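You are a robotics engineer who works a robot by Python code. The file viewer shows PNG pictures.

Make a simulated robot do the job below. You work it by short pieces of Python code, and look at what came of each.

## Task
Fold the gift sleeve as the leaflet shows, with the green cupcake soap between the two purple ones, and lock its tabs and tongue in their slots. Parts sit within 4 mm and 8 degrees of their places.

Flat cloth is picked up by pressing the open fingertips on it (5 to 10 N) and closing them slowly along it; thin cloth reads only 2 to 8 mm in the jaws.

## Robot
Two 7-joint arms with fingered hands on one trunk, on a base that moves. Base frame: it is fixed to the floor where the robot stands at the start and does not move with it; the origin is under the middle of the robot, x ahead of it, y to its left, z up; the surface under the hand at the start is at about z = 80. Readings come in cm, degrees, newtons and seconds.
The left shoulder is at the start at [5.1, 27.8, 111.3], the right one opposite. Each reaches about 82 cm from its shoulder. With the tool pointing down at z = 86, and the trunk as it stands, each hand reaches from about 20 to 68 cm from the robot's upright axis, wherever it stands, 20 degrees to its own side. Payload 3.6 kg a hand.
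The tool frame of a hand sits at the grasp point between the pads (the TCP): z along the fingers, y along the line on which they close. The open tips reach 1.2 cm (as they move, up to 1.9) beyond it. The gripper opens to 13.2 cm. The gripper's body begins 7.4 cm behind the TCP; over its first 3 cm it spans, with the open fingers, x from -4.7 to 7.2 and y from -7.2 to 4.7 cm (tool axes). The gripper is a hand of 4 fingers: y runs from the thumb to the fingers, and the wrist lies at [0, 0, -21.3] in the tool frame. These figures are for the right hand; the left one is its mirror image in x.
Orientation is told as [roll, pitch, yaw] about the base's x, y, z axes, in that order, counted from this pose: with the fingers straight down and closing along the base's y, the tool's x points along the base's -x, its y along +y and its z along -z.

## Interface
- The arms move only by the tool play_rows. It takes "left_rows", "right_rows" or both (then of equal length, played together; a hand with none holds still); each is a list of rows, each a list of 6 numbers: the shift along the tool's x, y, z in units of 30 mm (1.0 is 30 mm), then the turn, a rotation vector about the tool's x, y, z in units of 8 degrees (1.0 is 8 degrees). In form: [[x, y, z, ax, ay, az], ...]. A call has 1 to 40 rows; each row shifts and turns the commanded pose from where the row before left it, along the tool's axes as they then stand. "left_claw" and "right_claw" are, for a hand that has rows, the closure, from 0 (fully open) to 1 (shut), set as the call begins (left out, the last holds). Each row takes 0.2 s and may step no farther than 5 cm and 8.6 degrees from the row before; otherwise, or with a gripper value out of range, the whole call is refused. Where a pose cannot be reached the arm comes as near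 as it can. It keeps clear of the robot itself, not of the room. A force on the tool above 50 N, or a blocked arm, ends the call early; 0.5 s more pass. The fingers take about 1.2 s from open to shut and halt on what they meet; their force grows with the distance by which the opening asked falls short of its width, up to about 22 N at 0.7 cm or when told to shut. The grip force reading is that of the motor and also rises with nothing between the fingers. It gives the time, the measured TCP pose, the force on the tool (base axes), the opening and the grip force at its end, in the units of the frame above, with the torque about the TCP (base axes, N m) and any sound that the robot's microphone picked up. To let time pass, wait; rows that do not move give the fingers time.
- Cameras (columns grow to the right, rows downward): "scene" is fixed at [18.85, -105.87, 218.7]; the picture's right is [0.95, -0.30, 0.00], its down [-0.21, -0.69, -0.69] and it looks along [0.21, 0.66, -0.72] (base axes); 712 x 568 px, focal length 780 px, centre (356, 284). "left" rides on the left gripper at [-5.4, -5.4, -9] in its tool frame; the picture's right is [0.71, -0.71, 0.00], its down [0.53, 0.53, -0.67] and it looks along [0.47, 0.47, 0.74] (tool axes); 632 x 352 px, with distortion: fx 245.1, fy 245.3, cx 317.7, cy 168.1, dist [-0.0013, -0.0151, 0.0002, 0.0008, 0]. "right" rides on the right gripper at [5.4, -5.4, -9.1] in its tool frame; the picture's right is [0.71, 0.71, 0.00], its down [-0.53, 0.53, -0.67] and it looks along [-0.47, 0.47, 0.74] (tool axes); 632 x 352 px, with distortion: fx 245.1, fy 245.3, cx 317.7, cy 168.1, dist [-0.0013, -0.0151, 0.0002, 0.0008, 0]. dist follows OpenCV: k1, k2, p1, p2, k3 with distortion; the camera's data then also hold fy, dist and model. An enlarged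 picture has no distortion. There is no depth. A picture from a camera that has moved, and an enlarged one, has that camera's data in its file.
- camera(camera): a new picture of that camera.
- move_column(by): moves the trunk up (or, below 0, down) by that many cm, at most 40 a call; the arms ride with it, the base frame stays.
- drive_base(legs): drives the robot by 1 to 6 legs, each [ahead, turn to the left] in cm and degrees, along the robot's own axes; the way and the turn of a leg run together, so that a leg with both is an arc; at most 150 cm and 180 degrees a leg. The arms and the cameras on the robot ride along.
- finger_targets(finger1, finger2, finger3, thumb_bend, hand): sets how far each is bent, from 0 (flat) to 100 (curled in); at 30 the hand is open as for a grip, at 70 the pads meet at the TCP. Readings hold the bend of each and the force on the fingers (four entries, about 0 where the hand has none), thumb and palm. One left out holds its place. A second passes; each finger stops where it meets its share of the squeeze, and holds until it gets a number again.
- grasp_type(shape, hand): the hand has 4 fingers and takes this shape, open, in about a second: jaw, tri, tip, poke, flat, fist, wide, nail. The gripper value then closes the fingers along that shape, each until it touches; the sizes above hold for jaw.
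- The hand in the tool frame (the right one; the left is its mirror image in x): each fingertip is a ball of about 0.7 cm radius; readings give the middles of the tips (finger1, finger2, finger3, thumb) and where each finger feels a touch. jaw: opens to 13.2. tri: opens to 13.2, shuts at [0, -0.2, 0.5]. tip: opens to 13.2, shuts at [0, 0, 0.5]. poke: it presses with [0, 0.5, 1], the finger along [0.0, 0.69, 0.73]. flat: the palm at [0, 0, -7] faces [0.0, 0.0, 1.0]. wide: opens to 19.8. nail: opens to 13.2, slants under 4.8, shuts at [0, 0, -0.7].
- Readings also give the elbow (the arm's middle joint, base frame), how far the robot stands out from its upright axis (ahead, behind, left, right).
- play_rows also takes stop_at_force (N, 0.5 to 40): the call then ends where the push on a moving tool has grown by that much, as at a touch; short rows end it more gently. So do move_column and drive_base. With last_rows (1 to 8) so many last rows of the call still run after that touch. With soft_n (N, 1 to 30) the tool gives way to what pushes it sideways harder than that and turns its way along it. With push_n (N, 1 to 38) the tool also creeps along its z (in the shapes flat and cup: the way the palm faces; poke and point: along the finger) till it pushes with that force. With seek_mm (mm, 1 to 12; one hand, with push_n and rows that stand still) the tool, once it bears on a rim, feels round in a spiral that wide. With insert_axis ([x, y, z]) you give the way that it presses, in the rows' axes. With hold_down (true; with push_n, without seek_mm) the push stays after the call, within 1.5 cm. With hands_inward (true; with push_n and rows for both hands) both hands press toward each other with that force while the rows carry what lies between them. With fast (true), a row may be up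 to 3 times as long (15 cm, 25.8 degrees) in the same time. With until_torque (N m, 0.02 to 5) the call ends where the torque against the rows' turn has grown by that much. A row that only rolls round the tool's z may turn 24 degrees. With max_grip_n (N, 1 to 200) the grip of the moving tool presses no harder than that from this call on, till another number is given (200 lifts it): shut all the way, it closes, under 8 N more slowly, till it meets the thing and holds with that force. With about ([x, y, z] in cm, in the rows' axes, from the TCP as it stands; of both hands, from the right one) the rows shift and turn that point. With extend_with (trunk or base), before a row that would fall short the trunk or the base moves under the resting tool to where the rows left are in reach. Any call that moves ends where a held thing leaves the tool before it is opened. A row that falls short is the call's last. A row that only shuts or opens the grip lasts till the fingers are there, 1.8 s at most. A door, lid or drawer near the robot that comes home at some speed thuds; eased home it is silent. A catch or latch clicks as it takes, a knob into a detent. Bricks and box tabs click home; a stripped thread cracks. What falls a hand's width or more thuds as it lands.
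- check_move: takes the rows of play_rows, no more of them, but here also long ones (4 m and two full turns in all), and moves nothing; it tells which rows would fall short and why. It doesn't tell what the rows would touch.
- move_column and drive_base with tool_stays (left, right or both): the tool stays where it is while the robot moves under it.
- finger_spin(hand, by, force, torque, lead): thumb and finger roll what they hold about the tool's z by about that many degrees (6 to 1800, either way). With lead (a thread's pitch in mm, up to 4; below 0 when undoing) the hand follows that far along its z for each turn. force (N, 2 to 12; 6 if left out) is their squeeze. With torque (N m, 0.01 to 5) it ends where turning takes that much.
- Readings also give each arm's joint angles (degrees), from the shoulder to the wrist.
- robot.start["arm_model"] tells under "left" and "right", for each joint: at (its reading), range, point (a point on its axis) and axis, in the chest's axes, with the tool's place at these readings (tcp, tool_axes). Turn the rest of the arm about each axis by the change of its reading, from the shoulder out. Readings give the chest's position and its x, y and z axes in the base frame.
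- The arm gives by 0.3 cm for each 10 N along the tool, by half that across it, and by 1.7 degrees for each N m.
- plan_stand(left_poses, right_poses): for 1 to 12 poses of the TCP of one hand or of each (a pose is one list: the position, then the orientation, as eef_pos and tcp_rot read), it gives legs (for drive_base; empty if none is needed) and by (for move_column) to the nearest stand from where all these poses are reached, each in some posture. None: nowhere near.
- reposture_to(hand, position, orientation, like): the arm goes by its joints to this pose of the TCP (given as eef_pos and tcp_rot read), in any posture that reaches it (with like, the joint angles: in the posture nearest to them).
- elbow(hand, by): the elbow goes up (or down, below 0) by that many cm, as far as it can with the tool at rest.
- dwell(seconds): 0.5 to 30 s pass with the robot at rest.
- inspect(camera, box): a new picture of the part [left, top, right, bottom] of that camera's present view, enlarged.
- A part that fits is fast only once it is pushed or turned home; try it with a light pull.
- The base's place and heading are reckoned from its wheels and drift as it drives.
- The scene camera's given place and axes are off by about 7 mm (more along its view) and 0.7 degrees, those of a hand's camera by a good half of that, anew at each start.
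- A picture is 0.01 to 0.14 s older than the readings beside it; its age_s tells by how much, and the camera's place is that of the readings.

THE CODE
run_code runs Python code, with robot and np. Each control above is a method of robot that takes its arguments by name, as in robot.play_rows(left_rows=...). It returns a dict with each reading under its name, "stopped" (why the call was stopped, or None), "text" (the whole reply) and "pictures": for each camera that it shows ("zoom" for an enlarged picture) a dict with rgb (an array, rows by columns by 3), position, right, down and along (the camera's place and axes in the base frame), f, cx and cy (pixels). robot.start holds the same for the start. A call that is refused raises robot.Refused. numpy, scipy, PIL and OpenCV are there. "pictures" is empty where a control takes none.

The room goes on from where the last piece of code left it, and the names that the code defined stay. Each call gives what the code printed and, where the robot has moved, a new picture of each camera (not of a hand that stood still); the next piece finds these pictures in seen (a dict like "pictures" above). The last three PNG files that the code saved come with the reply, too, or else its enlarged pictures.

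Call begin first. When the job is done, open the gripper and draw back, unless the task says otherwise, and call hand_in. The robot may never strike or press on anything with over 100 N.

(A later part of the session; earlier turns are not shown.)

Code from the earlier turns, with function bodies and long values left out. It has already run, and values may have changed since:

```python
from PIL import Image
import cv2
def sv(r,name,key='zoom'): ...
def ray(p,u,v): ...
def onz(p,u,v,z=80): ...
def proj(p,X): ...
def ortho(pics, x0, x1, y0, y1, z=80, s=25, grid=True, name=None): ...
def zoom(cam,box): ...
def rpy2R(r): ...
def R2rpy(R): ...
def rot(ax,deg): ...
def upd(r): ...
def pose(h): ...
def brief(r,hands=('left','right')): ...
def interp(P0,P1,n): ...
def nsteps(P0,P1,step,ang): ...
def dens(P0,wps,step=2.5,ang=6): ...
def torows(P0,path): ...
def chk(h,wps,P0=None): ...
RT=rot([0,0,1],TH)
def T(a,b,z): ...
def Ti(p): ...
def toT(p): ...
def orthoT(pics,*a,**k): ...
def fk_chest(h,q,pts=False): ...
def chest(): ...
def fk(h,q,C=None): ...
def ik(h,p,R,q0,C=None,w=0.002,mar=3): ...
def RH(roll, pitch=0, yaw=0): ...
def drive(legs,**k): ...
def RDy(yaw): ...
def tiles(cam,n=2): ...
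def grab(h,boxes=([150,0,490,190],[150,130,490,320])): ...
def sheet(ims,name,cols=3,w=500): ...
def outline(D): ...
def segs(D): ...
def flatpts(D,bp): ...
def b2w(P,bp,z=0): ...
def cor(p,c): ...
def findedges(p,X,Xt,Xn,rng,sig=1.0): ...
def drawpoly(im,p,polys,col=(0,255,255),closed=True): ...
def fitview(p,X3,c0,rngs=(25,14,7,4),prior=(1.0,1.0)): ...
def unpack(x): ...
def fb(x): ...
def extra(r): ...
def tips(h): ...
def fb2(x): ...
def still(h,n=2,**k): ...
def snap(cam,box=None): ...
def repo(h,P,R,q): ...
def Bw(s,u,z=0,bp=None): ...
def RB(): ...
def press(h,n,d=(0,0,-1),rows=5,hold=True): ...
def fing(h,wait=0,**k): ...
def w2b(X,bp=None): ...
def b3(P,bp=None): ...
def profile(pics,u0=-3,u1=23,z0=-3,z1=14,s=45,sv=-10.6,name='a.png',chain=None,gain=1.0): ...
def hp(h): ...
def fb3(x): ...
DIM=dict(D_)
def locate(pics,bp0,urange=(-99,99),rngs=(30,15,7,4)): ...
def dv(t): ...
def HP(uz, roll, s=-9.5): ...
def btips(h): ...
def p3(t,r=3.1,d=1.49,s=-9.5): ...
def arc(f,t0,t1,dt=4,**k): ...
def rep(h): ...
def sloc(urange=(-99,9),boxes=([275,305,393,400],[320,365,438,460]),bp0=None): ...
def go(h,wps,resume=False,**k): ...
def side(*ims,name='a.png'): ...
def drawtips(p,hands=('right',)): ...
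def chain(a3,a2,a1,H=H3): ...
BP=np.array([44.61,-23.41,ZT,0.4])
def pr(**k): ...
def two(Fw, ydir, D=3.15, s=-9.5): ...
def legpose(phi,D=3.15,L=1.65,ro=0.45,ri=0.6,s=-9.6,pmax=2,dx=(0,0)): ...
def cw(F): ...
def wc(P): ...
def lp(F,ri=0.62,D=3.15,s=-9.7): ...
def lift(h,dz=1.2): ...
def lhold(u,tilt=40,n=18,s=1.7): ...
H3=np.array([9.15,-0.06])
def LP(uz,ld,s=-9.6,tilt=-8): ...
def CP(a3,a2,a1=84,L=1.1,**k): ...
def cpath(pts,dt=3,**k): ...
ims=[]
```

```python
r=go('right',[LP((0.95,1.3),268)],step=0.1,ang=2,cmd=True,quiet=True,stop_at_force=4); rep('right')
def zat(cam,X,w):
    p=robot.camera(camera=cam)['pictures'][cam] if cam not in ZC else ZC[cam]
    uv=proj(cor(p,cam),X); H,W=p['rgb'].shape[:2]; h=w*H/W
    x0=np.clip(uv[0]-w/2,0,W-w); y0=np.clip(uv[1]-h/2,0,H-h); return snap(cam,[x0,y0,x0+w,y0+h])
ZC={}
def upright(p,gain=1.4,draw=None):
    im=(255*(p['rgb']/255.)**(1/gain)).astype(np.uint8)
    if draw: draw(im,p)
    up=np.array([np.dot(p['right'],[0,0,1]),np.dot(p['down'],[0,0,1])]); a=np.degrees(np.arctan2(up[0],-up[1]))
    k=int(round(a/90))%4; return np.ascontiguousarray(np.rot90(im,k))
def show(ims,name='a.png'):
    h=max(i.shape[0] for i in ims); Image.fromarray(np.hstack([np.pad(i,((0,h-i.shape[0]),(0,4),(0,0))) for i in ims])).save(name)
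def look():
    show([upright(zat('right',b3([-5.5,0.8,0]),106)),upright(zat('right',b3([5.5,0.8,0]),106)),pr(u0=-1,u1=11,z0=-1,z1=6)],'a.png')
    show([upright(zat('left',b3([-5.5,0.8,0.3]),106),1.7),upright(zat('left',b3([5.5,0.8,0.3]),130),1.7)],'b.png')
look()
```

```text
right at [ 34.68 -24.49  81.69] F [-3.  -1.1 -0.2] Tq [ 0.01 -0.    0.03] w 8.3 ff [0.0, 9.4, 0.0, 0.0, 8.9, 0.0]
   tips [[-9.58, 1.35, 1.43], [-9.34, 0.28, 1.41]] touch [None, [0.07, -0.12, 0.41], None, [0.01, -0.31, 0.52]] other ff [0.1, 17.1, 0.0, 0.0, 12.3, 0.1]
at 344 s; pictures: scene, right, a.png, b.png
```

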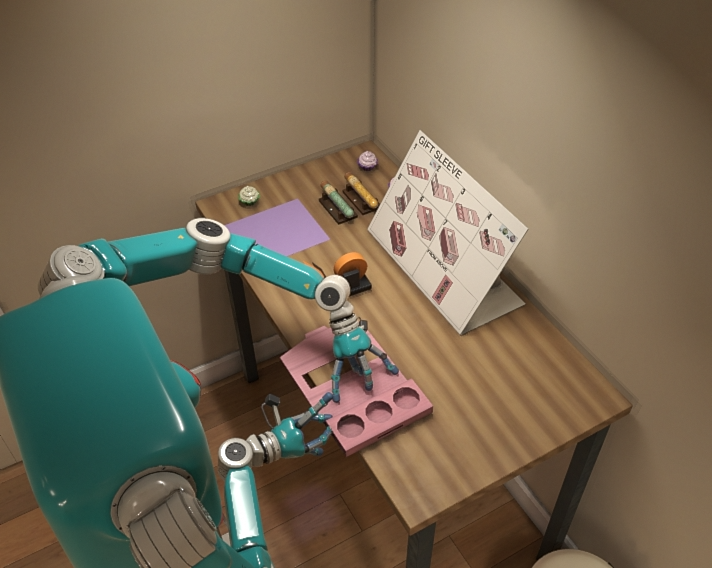

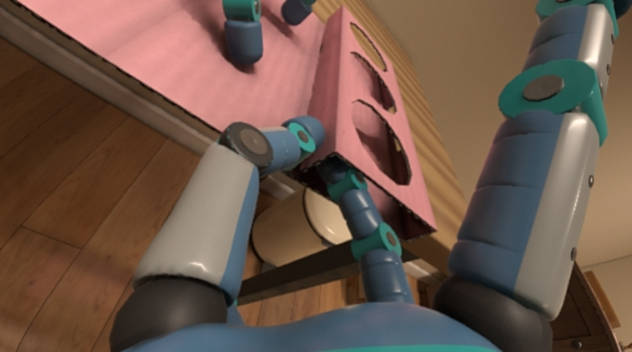

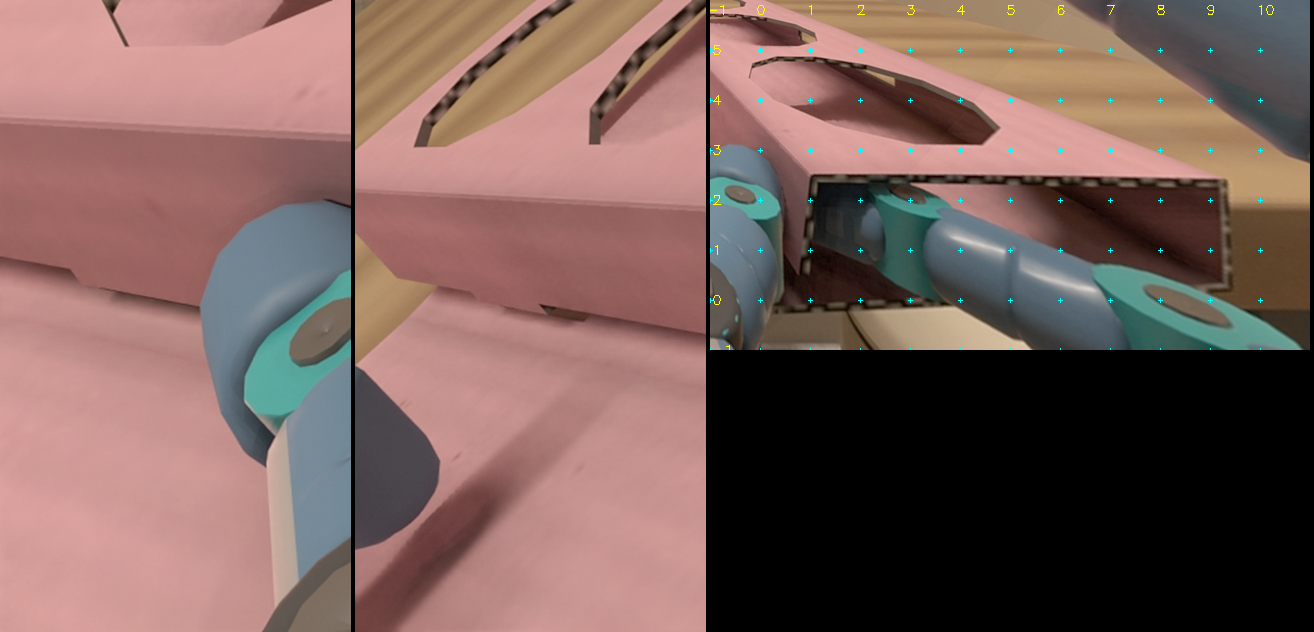

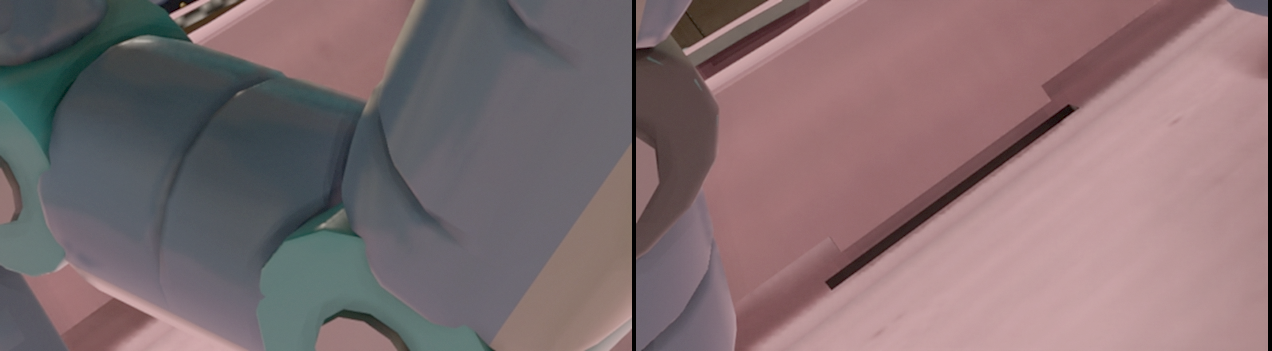

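```python
r=go('right',[LP((1.17,1.3),269,s=-9.75),LP((1.17,1.08),269,s=-9.75)],step=0.05,ang=2,cmd=True,quiet=True,stop_at_force=4); rep('right')
def look():
    show([upright(zat('right',b3([-5.5,0.8,0]),106)),upright(zat('right',b3([5.5,0.8,0]),106)),pr(u0=-1,u1=11,z0=-1,z1=6)],'a.png')
    show([upright(zat('left',b3([5.5,0.8,0.3]),106),1.7)],'b.png')
look()
```

```text
right at [ 34.63 -24.65  81.42] F [ 1.6  1.1 -1. ] Tq [ 0.06 -0.02  0.06] w 8.32 ff [0.0, 8.2, 0.0, 0.1, 9.1, 0.1]
   tips [[-9.63, 1.51, 1.17], [-9.4, 0.44, 1.12]] touch [None, [0.02, -0.12, 0.42], None, [0.02, -0.3, 0.61]] other ff [0.0, 17.2, 0.0, 0.1, 12.7, 0.1]
at 347 s; pictures: scene, right, a.png, b.png
```

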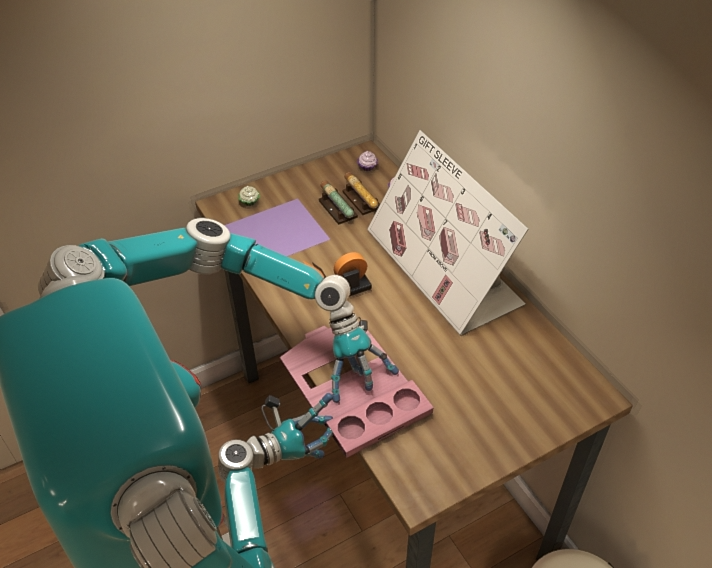

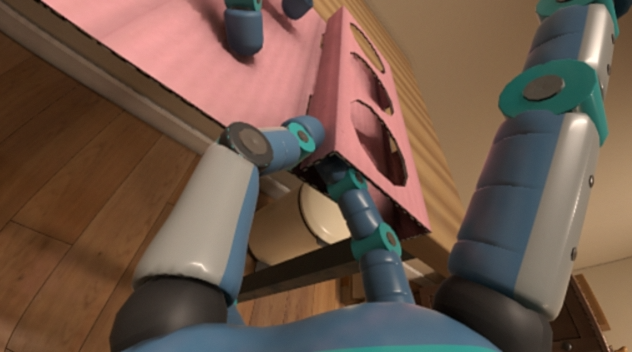

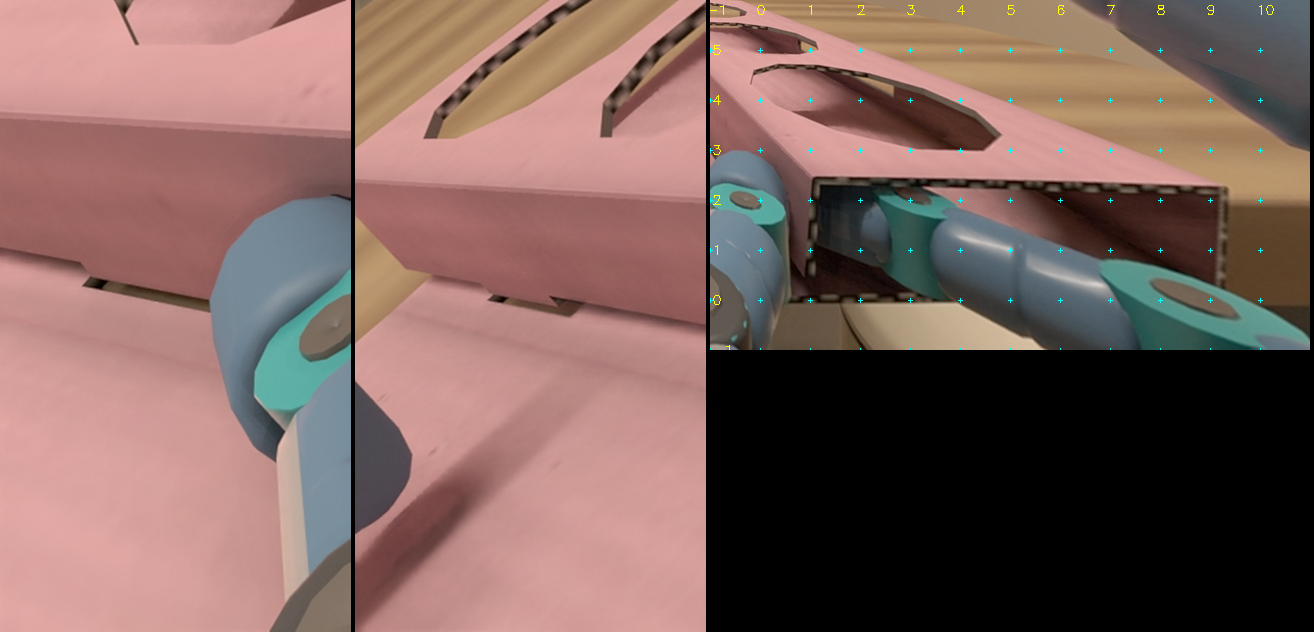

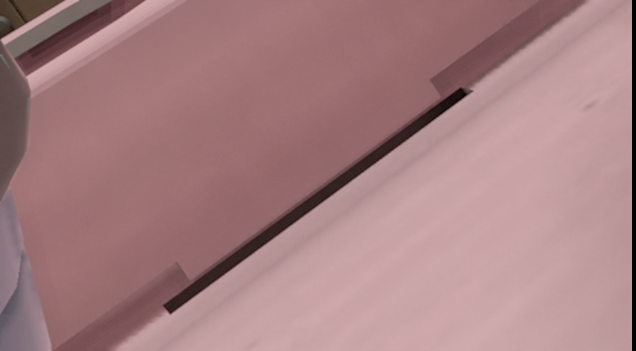

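```python
r=go('right',[LP((1.05,1.08),269,s=-9.72),LP((1.05,0.75),269,s=-9.72)],step=0.05,ang=2,cmd=True,quiet=True,stop_at_force=6); print([ (k,v) for k,v in r.items() if 'sound' in k or 'hear' in k]); rep('right')
look()
```

```text
[]
right at [ 34.62 -24.47  81.32] F [-0.6 -1.1  3.7] Tq [-0.01 -0.04  0.03] w 8.31 ff [0.0, 9.4, 0.1, 0.0, 8.5, 0.1]
   tips [[-9.64, 1.32, 1.07], [-9.4, 0.25, 1.02]] touch [None, [-0.01, -0.02, 0.37], None, [-0.02, -0.33, 0.54]] other ff [0.1, 16.9, 0.0, 0.0, 12.4, 0.1]
at 350 s; pictures: scene, a.png, b.png
```

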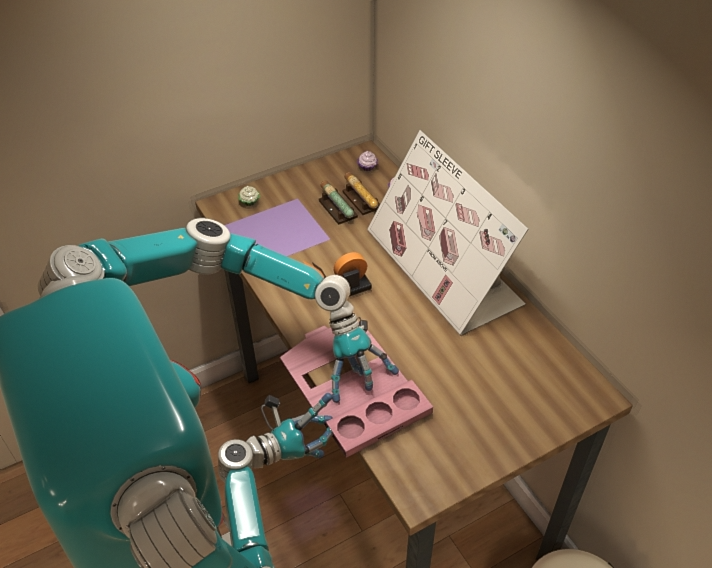

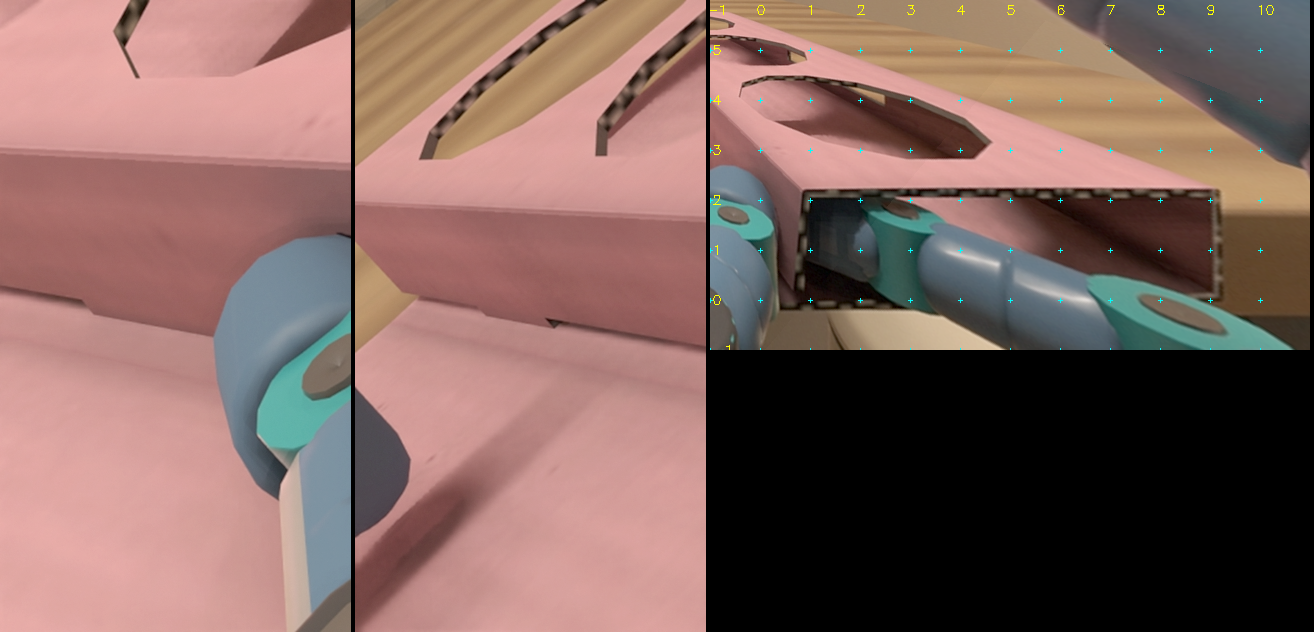

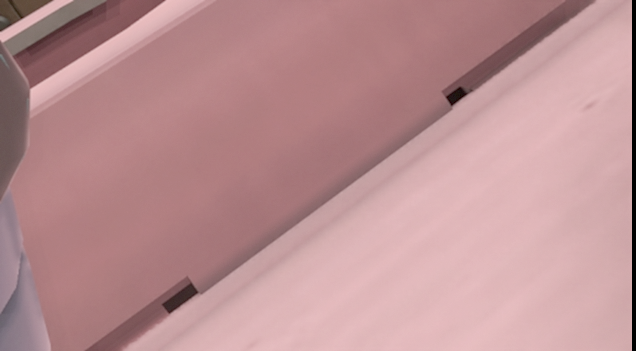

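```python
for u in(1.12,1.19):
    r=go('right',[LP((u,0.75),269,s=-9.72)],step=0.03,ang=2,cmd=True,quiet=True); rep('right')
look()
```

```text
right at [ 34.63 -24.51  81.31] F [-0.7 -0.2  2.8] Tq [ 0.04 -0.01  0.04] w 8.31 ff [0.0, 8.6, 0.0, 0.0, 9.3, 0.0]
   tips [[-9.63, 1.37, 1.06], [-9.4, 0.29, 1.01]] touch [None, [-0.01, -0.11, 0.48], None, [0.03, -0.3, 0.58]] other ff [0.1, 17.1, 0.1, 0.0, 12.3, 0.0]
right at [ 34.63 -24.51  81.31] F [-1.6 -0.1  4.3] Tq [ 0.05 -0.    0.05] w 8.31 ff [0.0, 8.6, 0.0, 0.0, 9.4, 0.0]
   tips [[-9.63, 1.37, 1.06], [-9.4, 0.29, 1.01]] touch [None, [-0.04, -0.04, 0.47], None, [0.01, -0.27, 0.58]] other ff [0.1, 17.0, 0.0, 0.0, 12.5, 0.0]
at 353 s; pictures: scene, a.png, b.png
```

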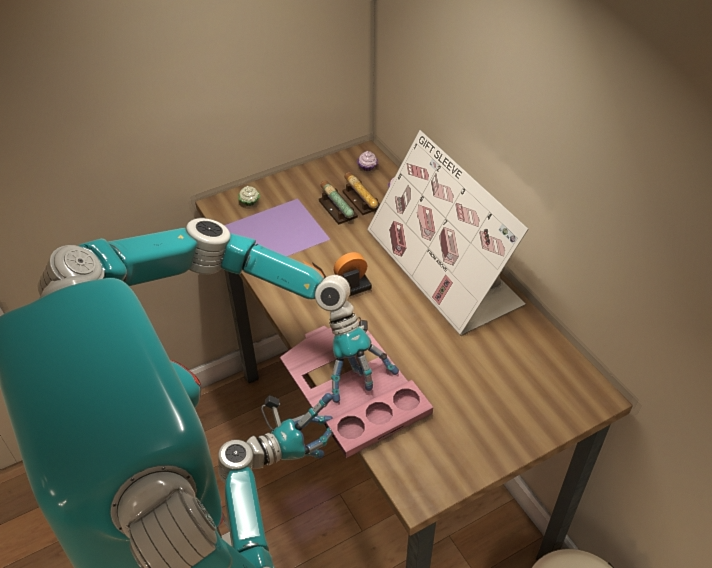

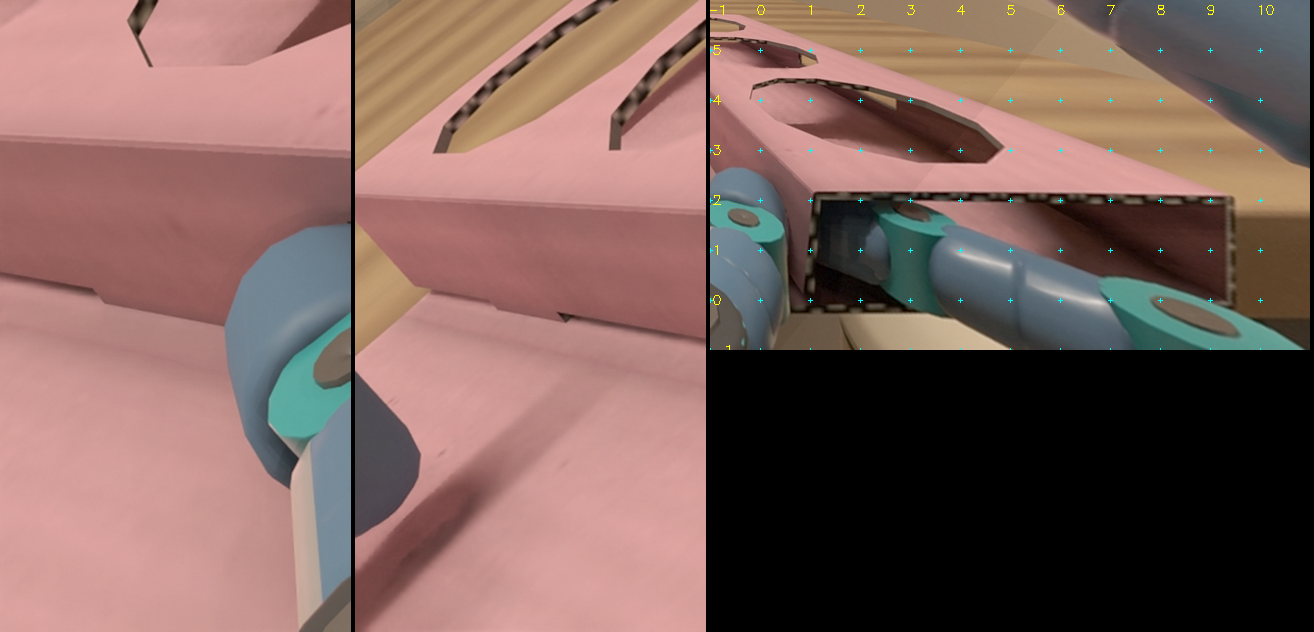

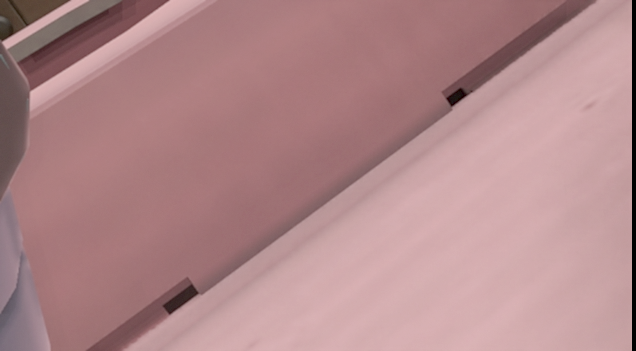

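```python
ims=[]
def farTab(): return upright(cor(zoom('left',FB),'left'),1.7)
p=cor(robot.camera(camera='left')['pictures']['left'],'left'); uv=proj(p,b3([5.5,0.8,0.2])); FB=[uv[0]-53,max(0,uv[1]-30),uv[0]+53,max(0,uv[1]-30)+59]
for u,z in((1.3,0.82),(1.4,0.82)):
    r=go('right',[LP((u,z),270,s=-9.72)],step=0.04,ang=2,cmd=True,quiet=True); rep('right'); ims.append(farTab())
look(); show(ims,'b.png')
```

```text
> heard: click, click
right at [ 34.66 -24.68  81.17] F [-0.4  2.   2.2] Tq [ 0.03 -0.03  0.03] w 8.32 ff [0.0, 7.7, 0.0, 0.0, 10.2, 0.0]
   tips [[-9.6, 1.54, 0.92], [-9.37, 0.47, 0.86]] touch [None, [-0.04, -0.06, 0.4], None, [-0.03, -0.26, 0.63]] other ff [0.1, 17.0, 0.0, 0.0, 12.4, 0.0]
right at [ 34.65 -24.73  81.19] F [0.4 4.7 0.3] Tq [-0.01 -0.02  0.01] w 8.32 ff [0.0, 7.0, 0.0, 0.1, 10.6, 0.0]
   tips [[-9.61, 1.59, 0.94], [-9.34, 0.44, 0.89]] touch [None, [0.03, -0.16, 0.44], None, [0.03, -0.38, 0.68]] other ff [0.0, 17.1, 0.1, 0.0, 12.6, 0.0]
at 356 s; pictures: scene, right, a.png, b.png
```

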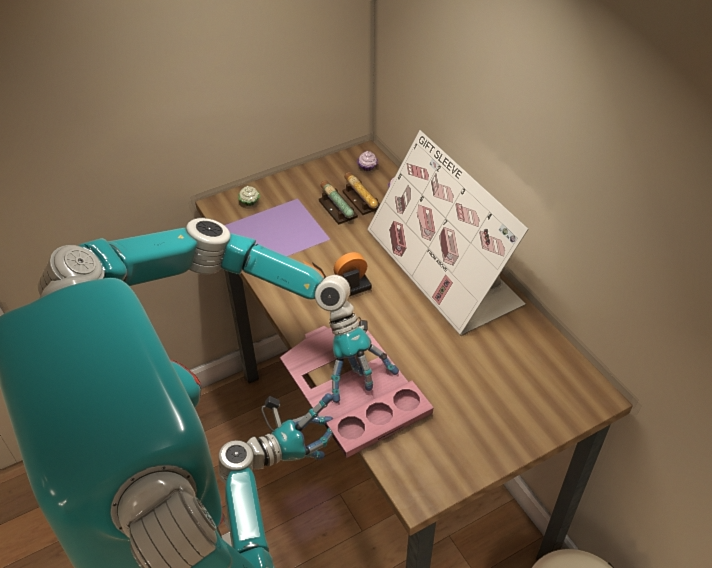

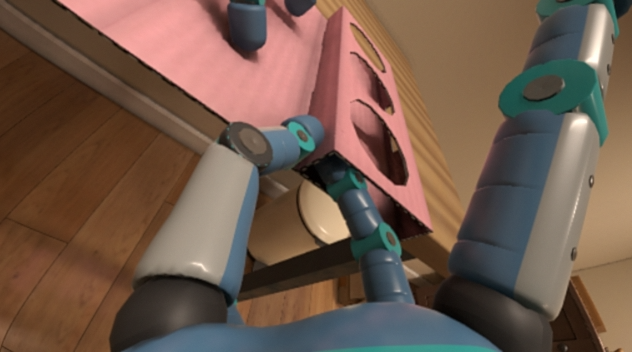

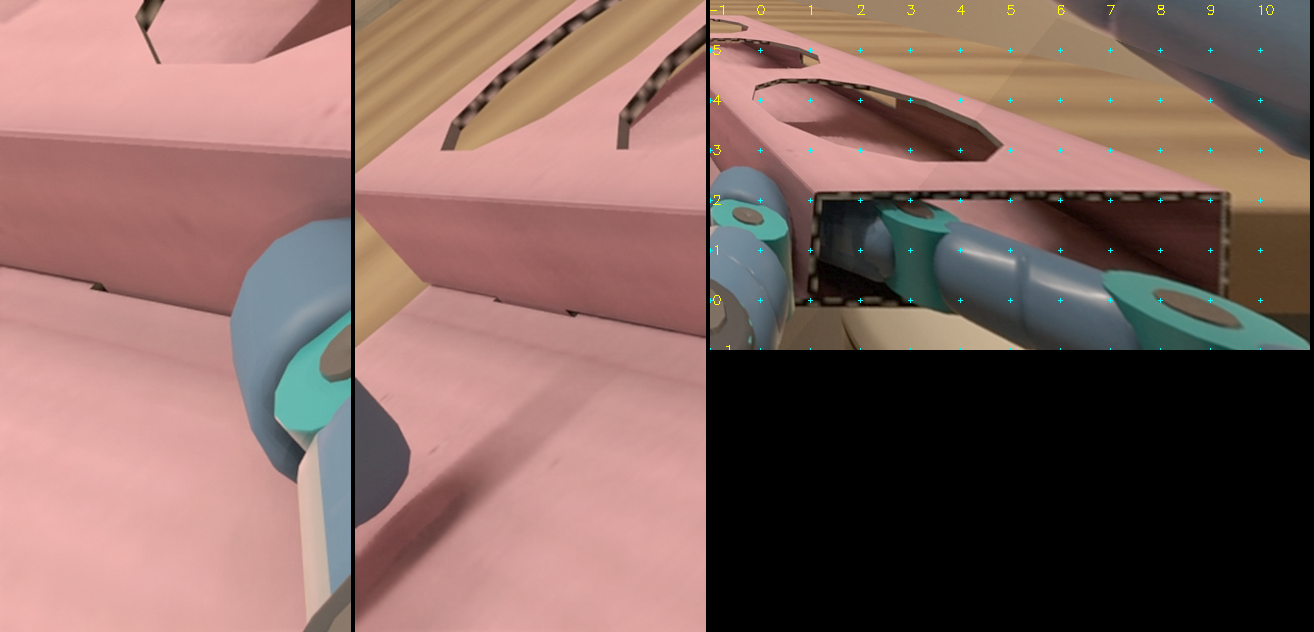

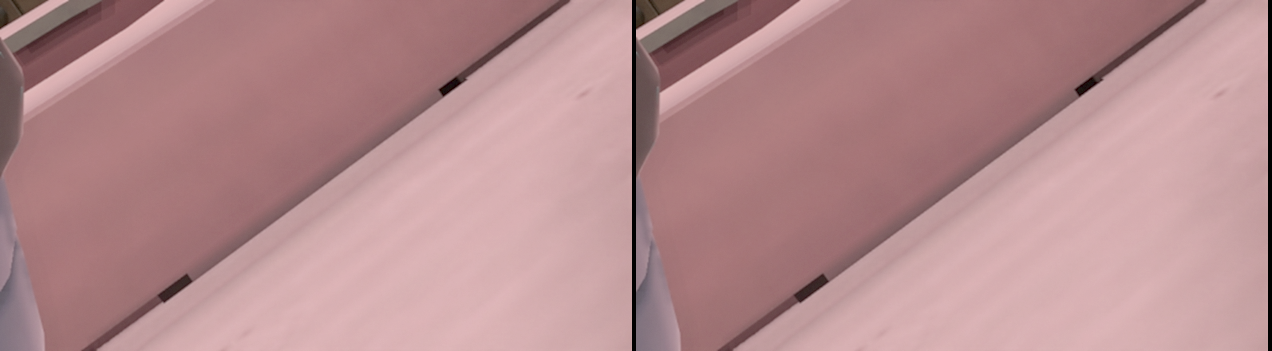

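```python
ims=[]
r=go('right',[LP((1.22,0.8),270,s=-9.72),LP((1.22,0.45),270,s=-9.72)],step=0.05,cmd=True,quiet=True); rep('right'); ims.append(farTab())
r=go('right',[LP((1.22,1.25),270,s=-9.72)],step=0.06,cmd=True,quiet=True); rep('right'); ims.append(farTab())
r=go('right',[LP((1.22,0.85),270,s=-9.72)],step=0.06,cmd=True,quiet=True); rep('right')
r=fing('right',finger2=64,thumb_bend=64)
r=go('right',[LP((1.22,0.9),270,s=-15)],step=0.4,cmd=True,quiet=True,resume=True); rep('right'); ims.append(farTab())
show([cv2.resize(i,None,fx=.75,fy=.75) for i in ims],'b.png')
r=go('right',[HP((5,4),-135,s=-16)]); upd(robot.dwell(seconds=.5))
profile(hp('right'),u0=-3,u1=12,z0=-2,z1=5,s=80,gain=1.4,chain=chain(90,90,90,H3));
```

```text
right at [ 34.69 -24.77  81.01] F [-2.5 -1.   6.3] Tq [ 0.   -0.03  0.  ] w 8.31 ff [0.1, 9.5, 0.0, 0.1, 9.1, 0.1]
   tips [[-9.57, 1.63, 0.76], [-9.37, 0.64, 0.75]] touch [None, [-0.02, -0.09, 0.43], None, [0.03, -0.36, 0.62]] other ff [0.0, 17.1, 0.0, 0.0, 12.0, 0.1]
right at [ 34.63 -24.63  81.59] F [-2.8 -0.1 -0.3] Tq [0.02 0.01 0.03] w 8.31 ff [0.0, 9.3, 0.0, 0.0, 9.1, 0.1]
   tips [[-9.63, 1.49, 1.34], [-9.44, 0.5, 1.33]] touch [None, [0.02, -0.16, 0.39], None, [-0.01, -0.31, 0.57]] other ff [0.1, 17.2, 0.0, 0.0, 12.3, 0.1]
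  > heard: click, click
right at [ 34.63 -24.63  81.12] F [-3.5 -0.5  0.9] Tq [0.04 0.03 0.02] w 8.31 ff [0.1, 9.1, 0.0, 0.0, 9.1, 0.0]
   tips [[-9.63, 1.49, 0.87], [-9.44, 0.5, 0.86]] touch [None, [0.05, -0.13, 0.44], None, [0.03, -0.28, 0.57]] other ff [0.1, 17.0, 0.0, 0.1, 12.2, 0.0]
right tips [[10.16, 0.02, -1.4], [-0.01, 1.49, 0.53], [-9.82, 0.01, -1.1], [-0.02, -1.71, 0.51]] bend [0.0, 65.0, 1.0, 64.0] ff [0.1, 0.0, 0.0, 0.0, 0.0, 0.1]
right at [ 29.56 -24.62  81.29] F [ 0.8 -0.2  0.9] Tq [-0.01 -0.01 -0.01] w 8.93 ff [0.1, 0.0, 0.0, 0.0, 0.0, 0.0]
   tips [[-14.57, 2.67, 1.06], [-14.57, -0.53, 1.06]] touch None other ff [0.1, 17.0, 0.1, 0.0, 12.5, 0.1]
right at [ 28.14 -28.67  84.16] err [-0.01 -0.15 -0.04] [-0.2  -0.07  0.17] F [-0.3  0.2  0.4] w 8.93 ff [0.0, 0.0, 0.1, 0.0, 0.0, 0.1]
at 374 s; pictures: scene, right, b.png, a.png
```

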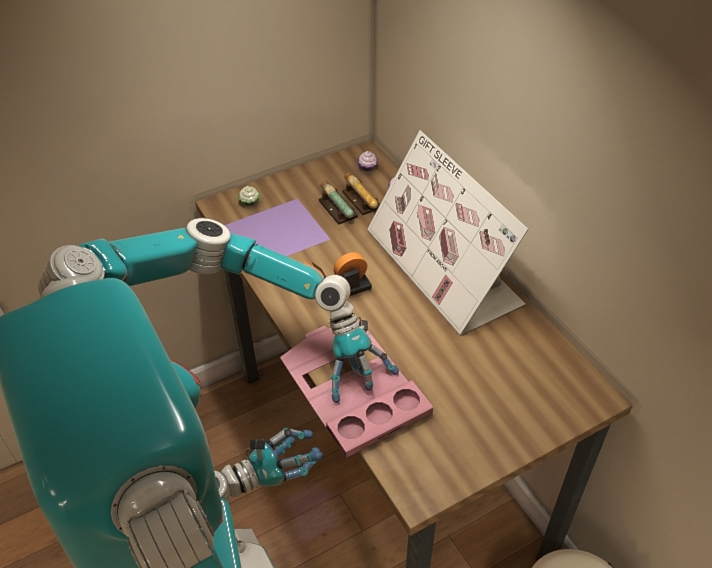

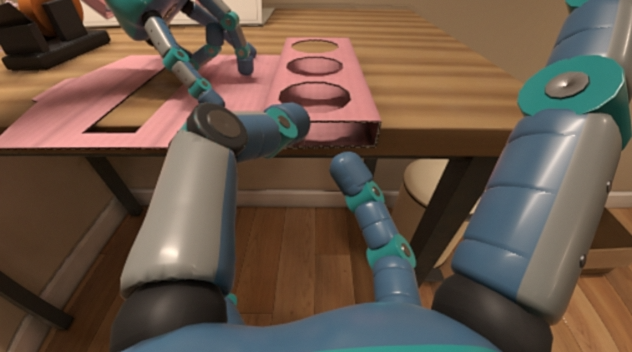

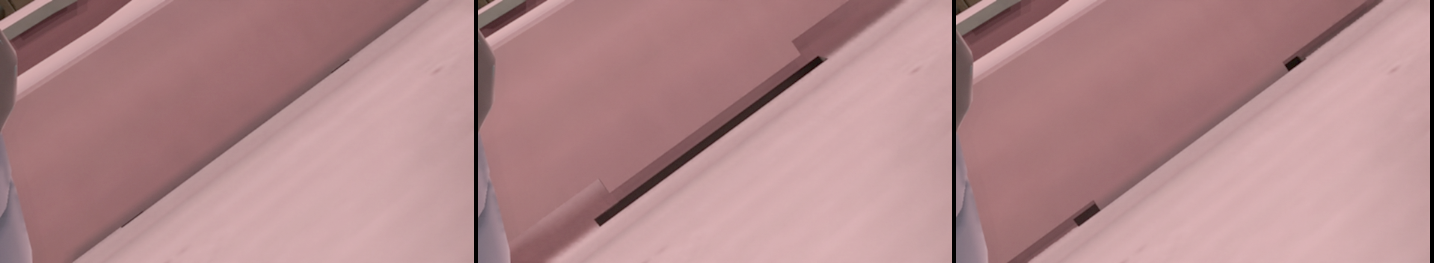

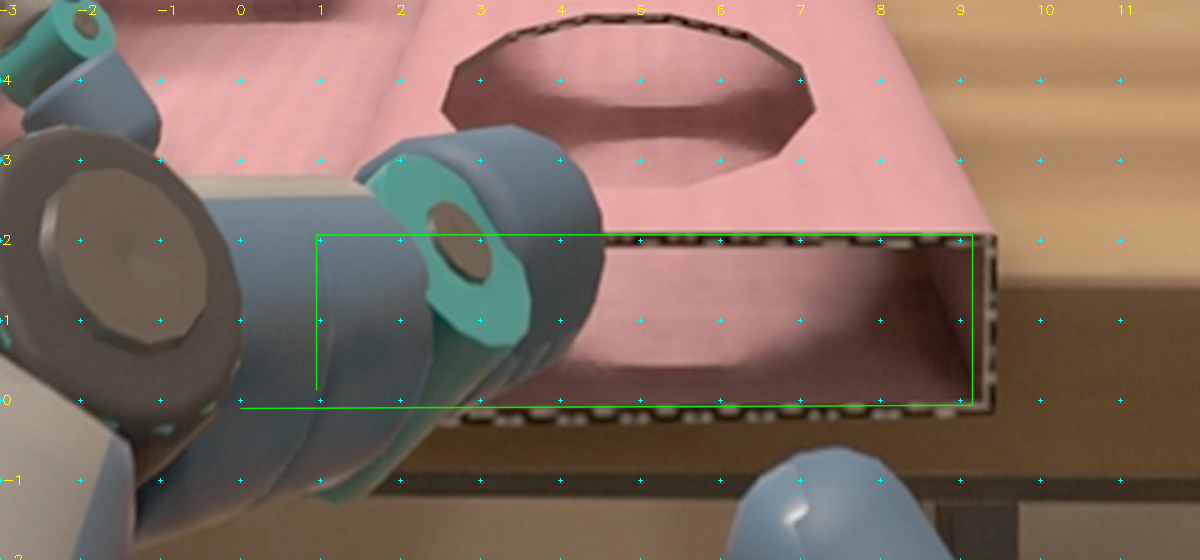

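```python
def TP(Fw,ydir,D=3.2,s=-9.6,tilt=-8):
    return LP(np.array(Fw)+D/2*dv(ydir),ydir+270,s,tilt)
ims=[farTab()]
r=go('right',[TP((1.35,3.6),18,s=-14),TP((1.35,3.4),18,s=-9.4)],step=1); print(btips('right'))
r=go('right',[TP((1.35,2.2),18,s=-9.4)],step=0.08,stop_at_force=6,quiet=True); rep('right'); ims.append(farTab())
r=go('right',[TP((1.35,3.6),18,s=-9.4),TP((1.35,3.6),18,s=-15)],step=0.5,resume=True,quiet=True); upd(robot.dwell(seconds=2)); ims.append(farTab())
show([cv2.resize(i,None,fx=.75,fy=.75) for i in ims],'b.png')
r=go('right',[HP((0,3.5),-135,s=-16)]); upd(robot.dwell(seconds=.5))
profile(hp('right'),u0=-3,u1=12,z0=-2,z1=5,s=80,gain=1.4);
```

```text
right at [ 34.01 -26.19  84.09] err [-0.73  0.14 -0.07] [0.34 0.62 0.15] F [-16.6  -1.8   0.2] w 8.81 ff [0.0, 0.0, 0.0, 0.0, 16.0, 0.0]
[[-10.49  -0.38  13.67]
 [-10.12   4.21   4.32]
 [-13.17   5.63  -5.2 ]
 [-10.37   1.4    3.43]]
right at [ 34.52 -26.34  83.15] F [-18.7  -0.8   2.5] Tq [-0.14  0.08  0.16] w 8.82 ff [0.1, 7.3, 0.0, 0.0, 16.6, 0.0]
   tips [[-9.49, 4.47, 3.36], [-10.07, 1.66, 2.52]] touch [None, [-0.44, 1.59, 1.32], None, [-0.32, -1.26, 0.93]] other ff [0.0, 23.8, 0.0, 0.1, 5.1, 0.0]
STOPPED: stopped in row 5 (right hand): the held thing left the tool; the commanded pose is now the measured one
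right p [39.38, -18.37, 84.04] rot [66.7, 70.4, -101.9] F [-8.2, -2.9, 0.6] w 8.85 ff [0.0, 0.0, 0.0, 0.0, 8.2, 0.0]
  > right joints allow a turn about the tool's z of: [200.0, -180.0]
  > stopped in row 5 (right hand): the held thing left the tool; the commanded pose is now the measured one
right at [ 34.52 -26.4   84.04] err [ 5.38 -0.03 -0.32] [ 0.06  0.02 -0.14] F [-8.6 -1.1  0.6] w 8.85 ff [0.0, 0.0, 0.0, 0.0, 8.2, 0.0]
  > stopped in row 5 (right hand): the held thing left the tool; the commanded pose is now the measured one
right at [ 29.63 -26.3   84.44] err [0.5  0.07 0.08] [ 0.04 -0.01 -0.13] F [-0.3 -1.3  0.8] w 8.99 ff [0.0, 0.0, 0.0, 0.0, 0.0, 0.1]
right at [ 27.84 -23.6   83.51] err [-0.27 -0.07 -0.19] [ 0.   -0.28 -0.12] F [0.5 0.3 0.7] w 8.99 ff [0.1, 0.1, 0.0, 0.0, 0.0, 0.0]
at 392 s; pictures: scene, right, left, b.png, a.png
```

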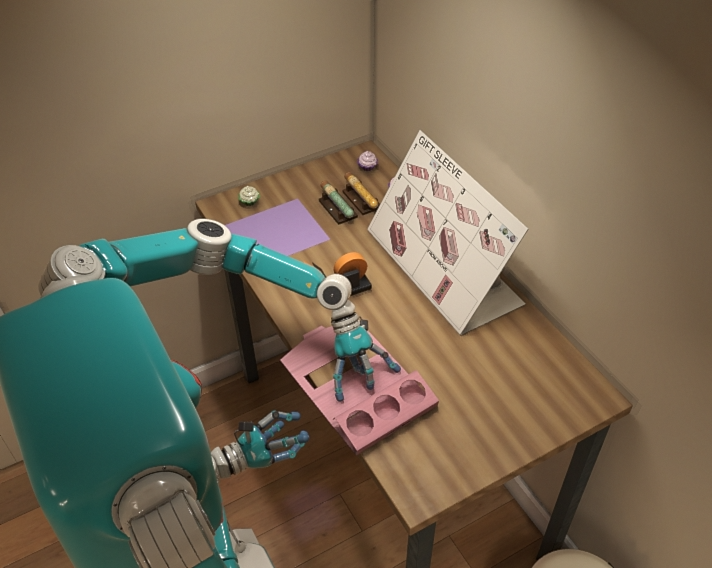

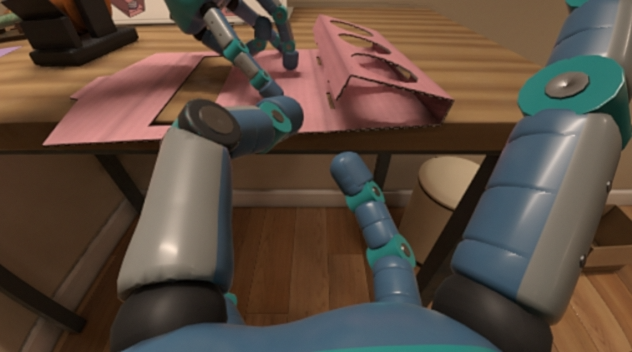

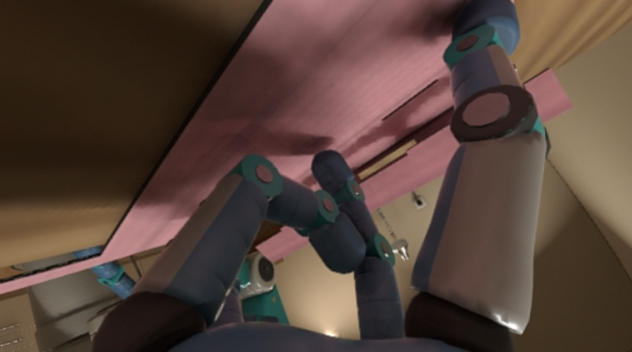

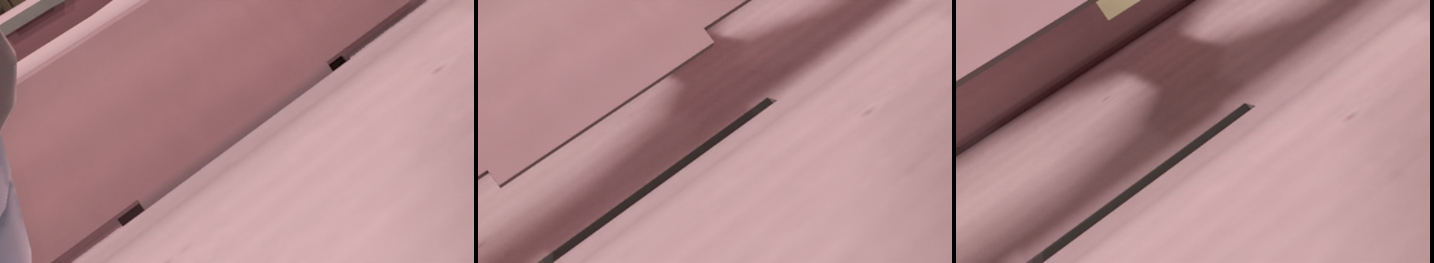

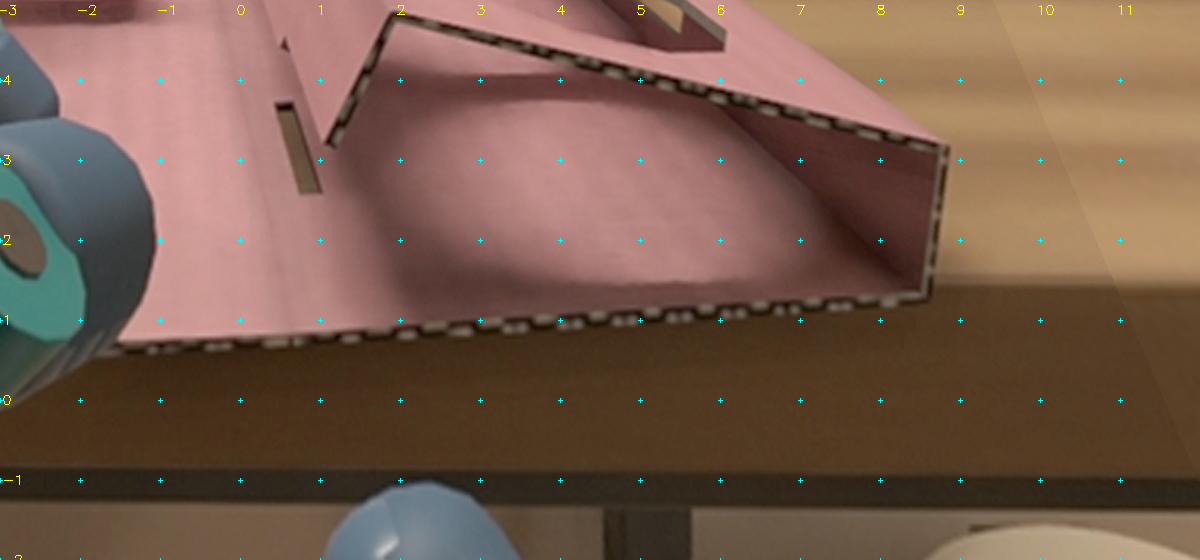

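```python
ps=[snap('scene',[280,305,398,400]),snap('scene',[320,365,438,460])]
BP=locate(ps,BP+[1.3,0,0,6],urange=(-99,1.2),rngs=(50,30,15,7,4))
def drawflat(im,p): drawpoly(im,p,[b2w(P,BP) for P in outline(DIM)])
ims=[]
for p in ps:
    im=p['rgb'].copy(); drawflat(im,p); ims.append(im)
show(ims); r=still('left',2); print(btips('left'),r['left_tcp_rot'])
```

```text
locate [ 45.89 -23.29  80.2    4.92] n 165 inl 162 sd 0.29
left at [ 46.97 -19.2   81.2 ] F [ 7.   1.1 30.9] Tq [-0.14  1.1   0.39] w 7.46 ff [0.0, 23.9, 0.0, 0.1, 7.2, 0.1]
[[ 1.59 -5.27  5.02]
 [-5.37 -4.    0.74]
 [ 1.37 -2.77  1.22]
 [ 9.   -3.23  0.46]] [1.8, 41.1, 104.8]
at 392 s; pictures: scene, a.png
```

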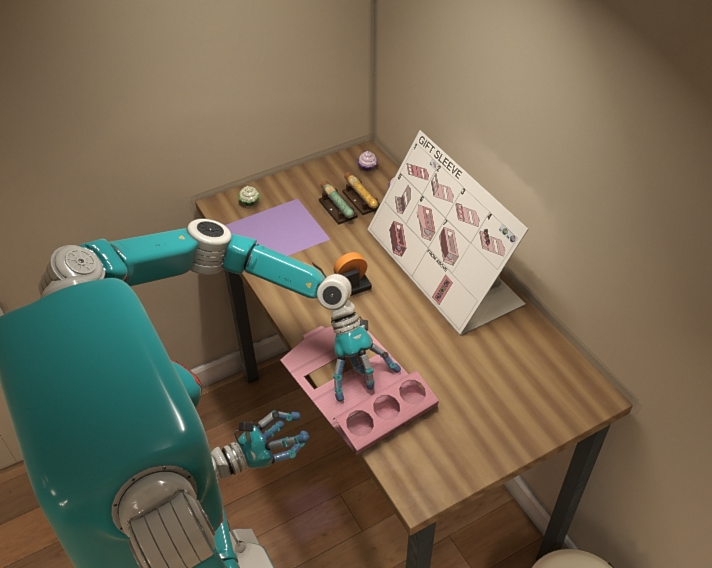

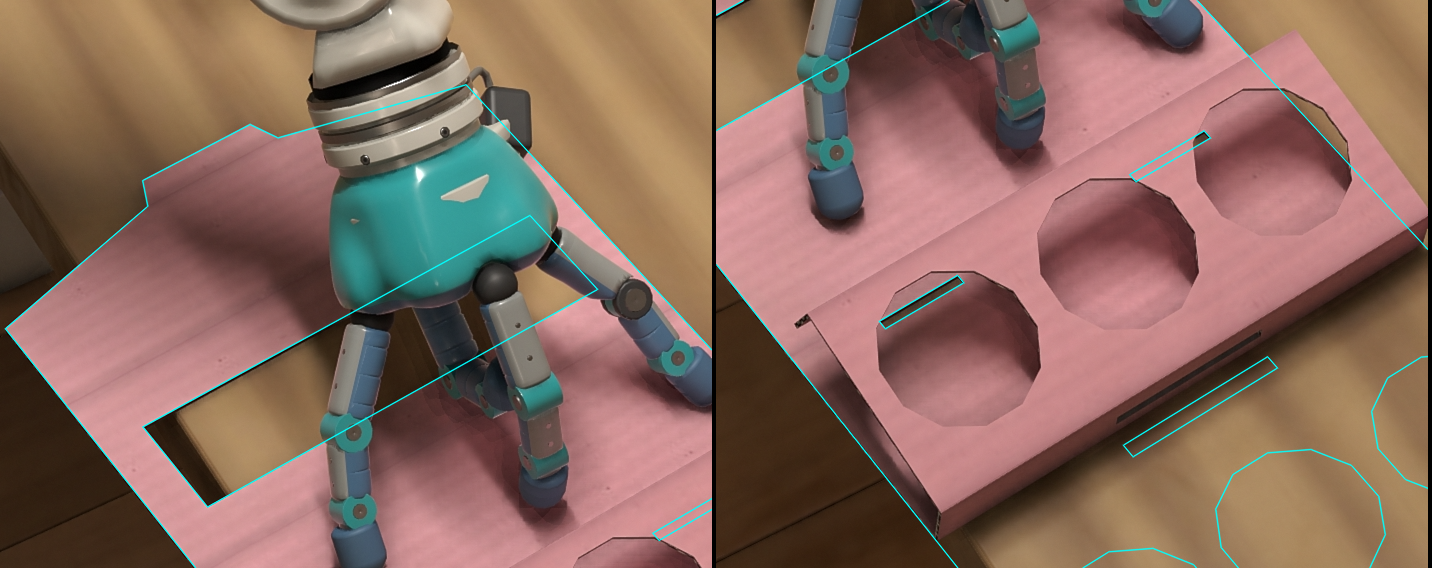

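```python
r=press('left',4,rows=8,hold=False)
lift('left',1.0)
BP=locate([snap('scene',[280,305,398,400]),snap('scene',[320,365,438,460])],BP,urange=(-99,1.2),rngs=(30,15,7,4))
AX=RT[:,0]
def lhold(u,tilt=40,n=18,s=1.7):
    RL=RB()@rot(AX,-tilt)@RDy(90); PL=Bw(s,u,0.7)-RL@np.array([0,0,0.5])
    go('left',[(PL+T(0,0,1.0),RL)],step=1,ang=3,quiet=True)
    go('left',[(PL+T(0,0,0.05),RL)],step=0.25,quiet=True)
    r=press('left',n,rows=8); print(btips('left')); return r
r=lhold(-4.0,n=18)
BP=locate([snap('scene',[280,305,398,400]),snap('scene',[320,365,438,460])],BP,urange=(-99,1.2),rngs=(15,7,4))
r=go('right',[HP((0,3.5),-135,s=-15.5)]); upd(robot.dwell(seconds=.5))
profile(hp('right'),u0=-3,u1=12,z0=-2,z1=6,s=80,gain=1.4,chain=chain(84,82,80,H3));
```

```text
left at [ 46.36 -19.3   81.3 ] F [ 1.8 -1.1  3.5] Tq [-0.03  0.23  0.06] w 7.27 ff [0.0, 4.0, 0.1, 0.0, 0.4, 0.1]
locate [ 45.44 -23.23  80.2    4.27] n 157 inl 157 sd 0.31
left at [ 46.93 -18.8   81.29] F [ 1.9  1.6 17.3] Tq [-0.1   0.47 -0.01] w 7.25 ff [0.0, 12.0, 0.0, 0.0, 5.5, 0.0]
[[ 1.84 -5.59  5.12]
 [-5.11 -3.94  0.74]
 [ 1.83 -3.11  1.29]
 [ 9.24 -4.03  0.65]]
locate [ 45.43 -23.24  80.2    4.26] n 157 inl 156 sd 0.29
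right at [ 29.24 -24.45  83.72] err [-0.23 -0.02  0.02] [-0.1  -0.01 -0.06] F [-0.8 -0.1 -0.2] w 8.99 ff [0.0, 0.0, 0.0, 0.0, 0.1, 0.0]
at 401 s; pictures: scene, right, left, a.png
```

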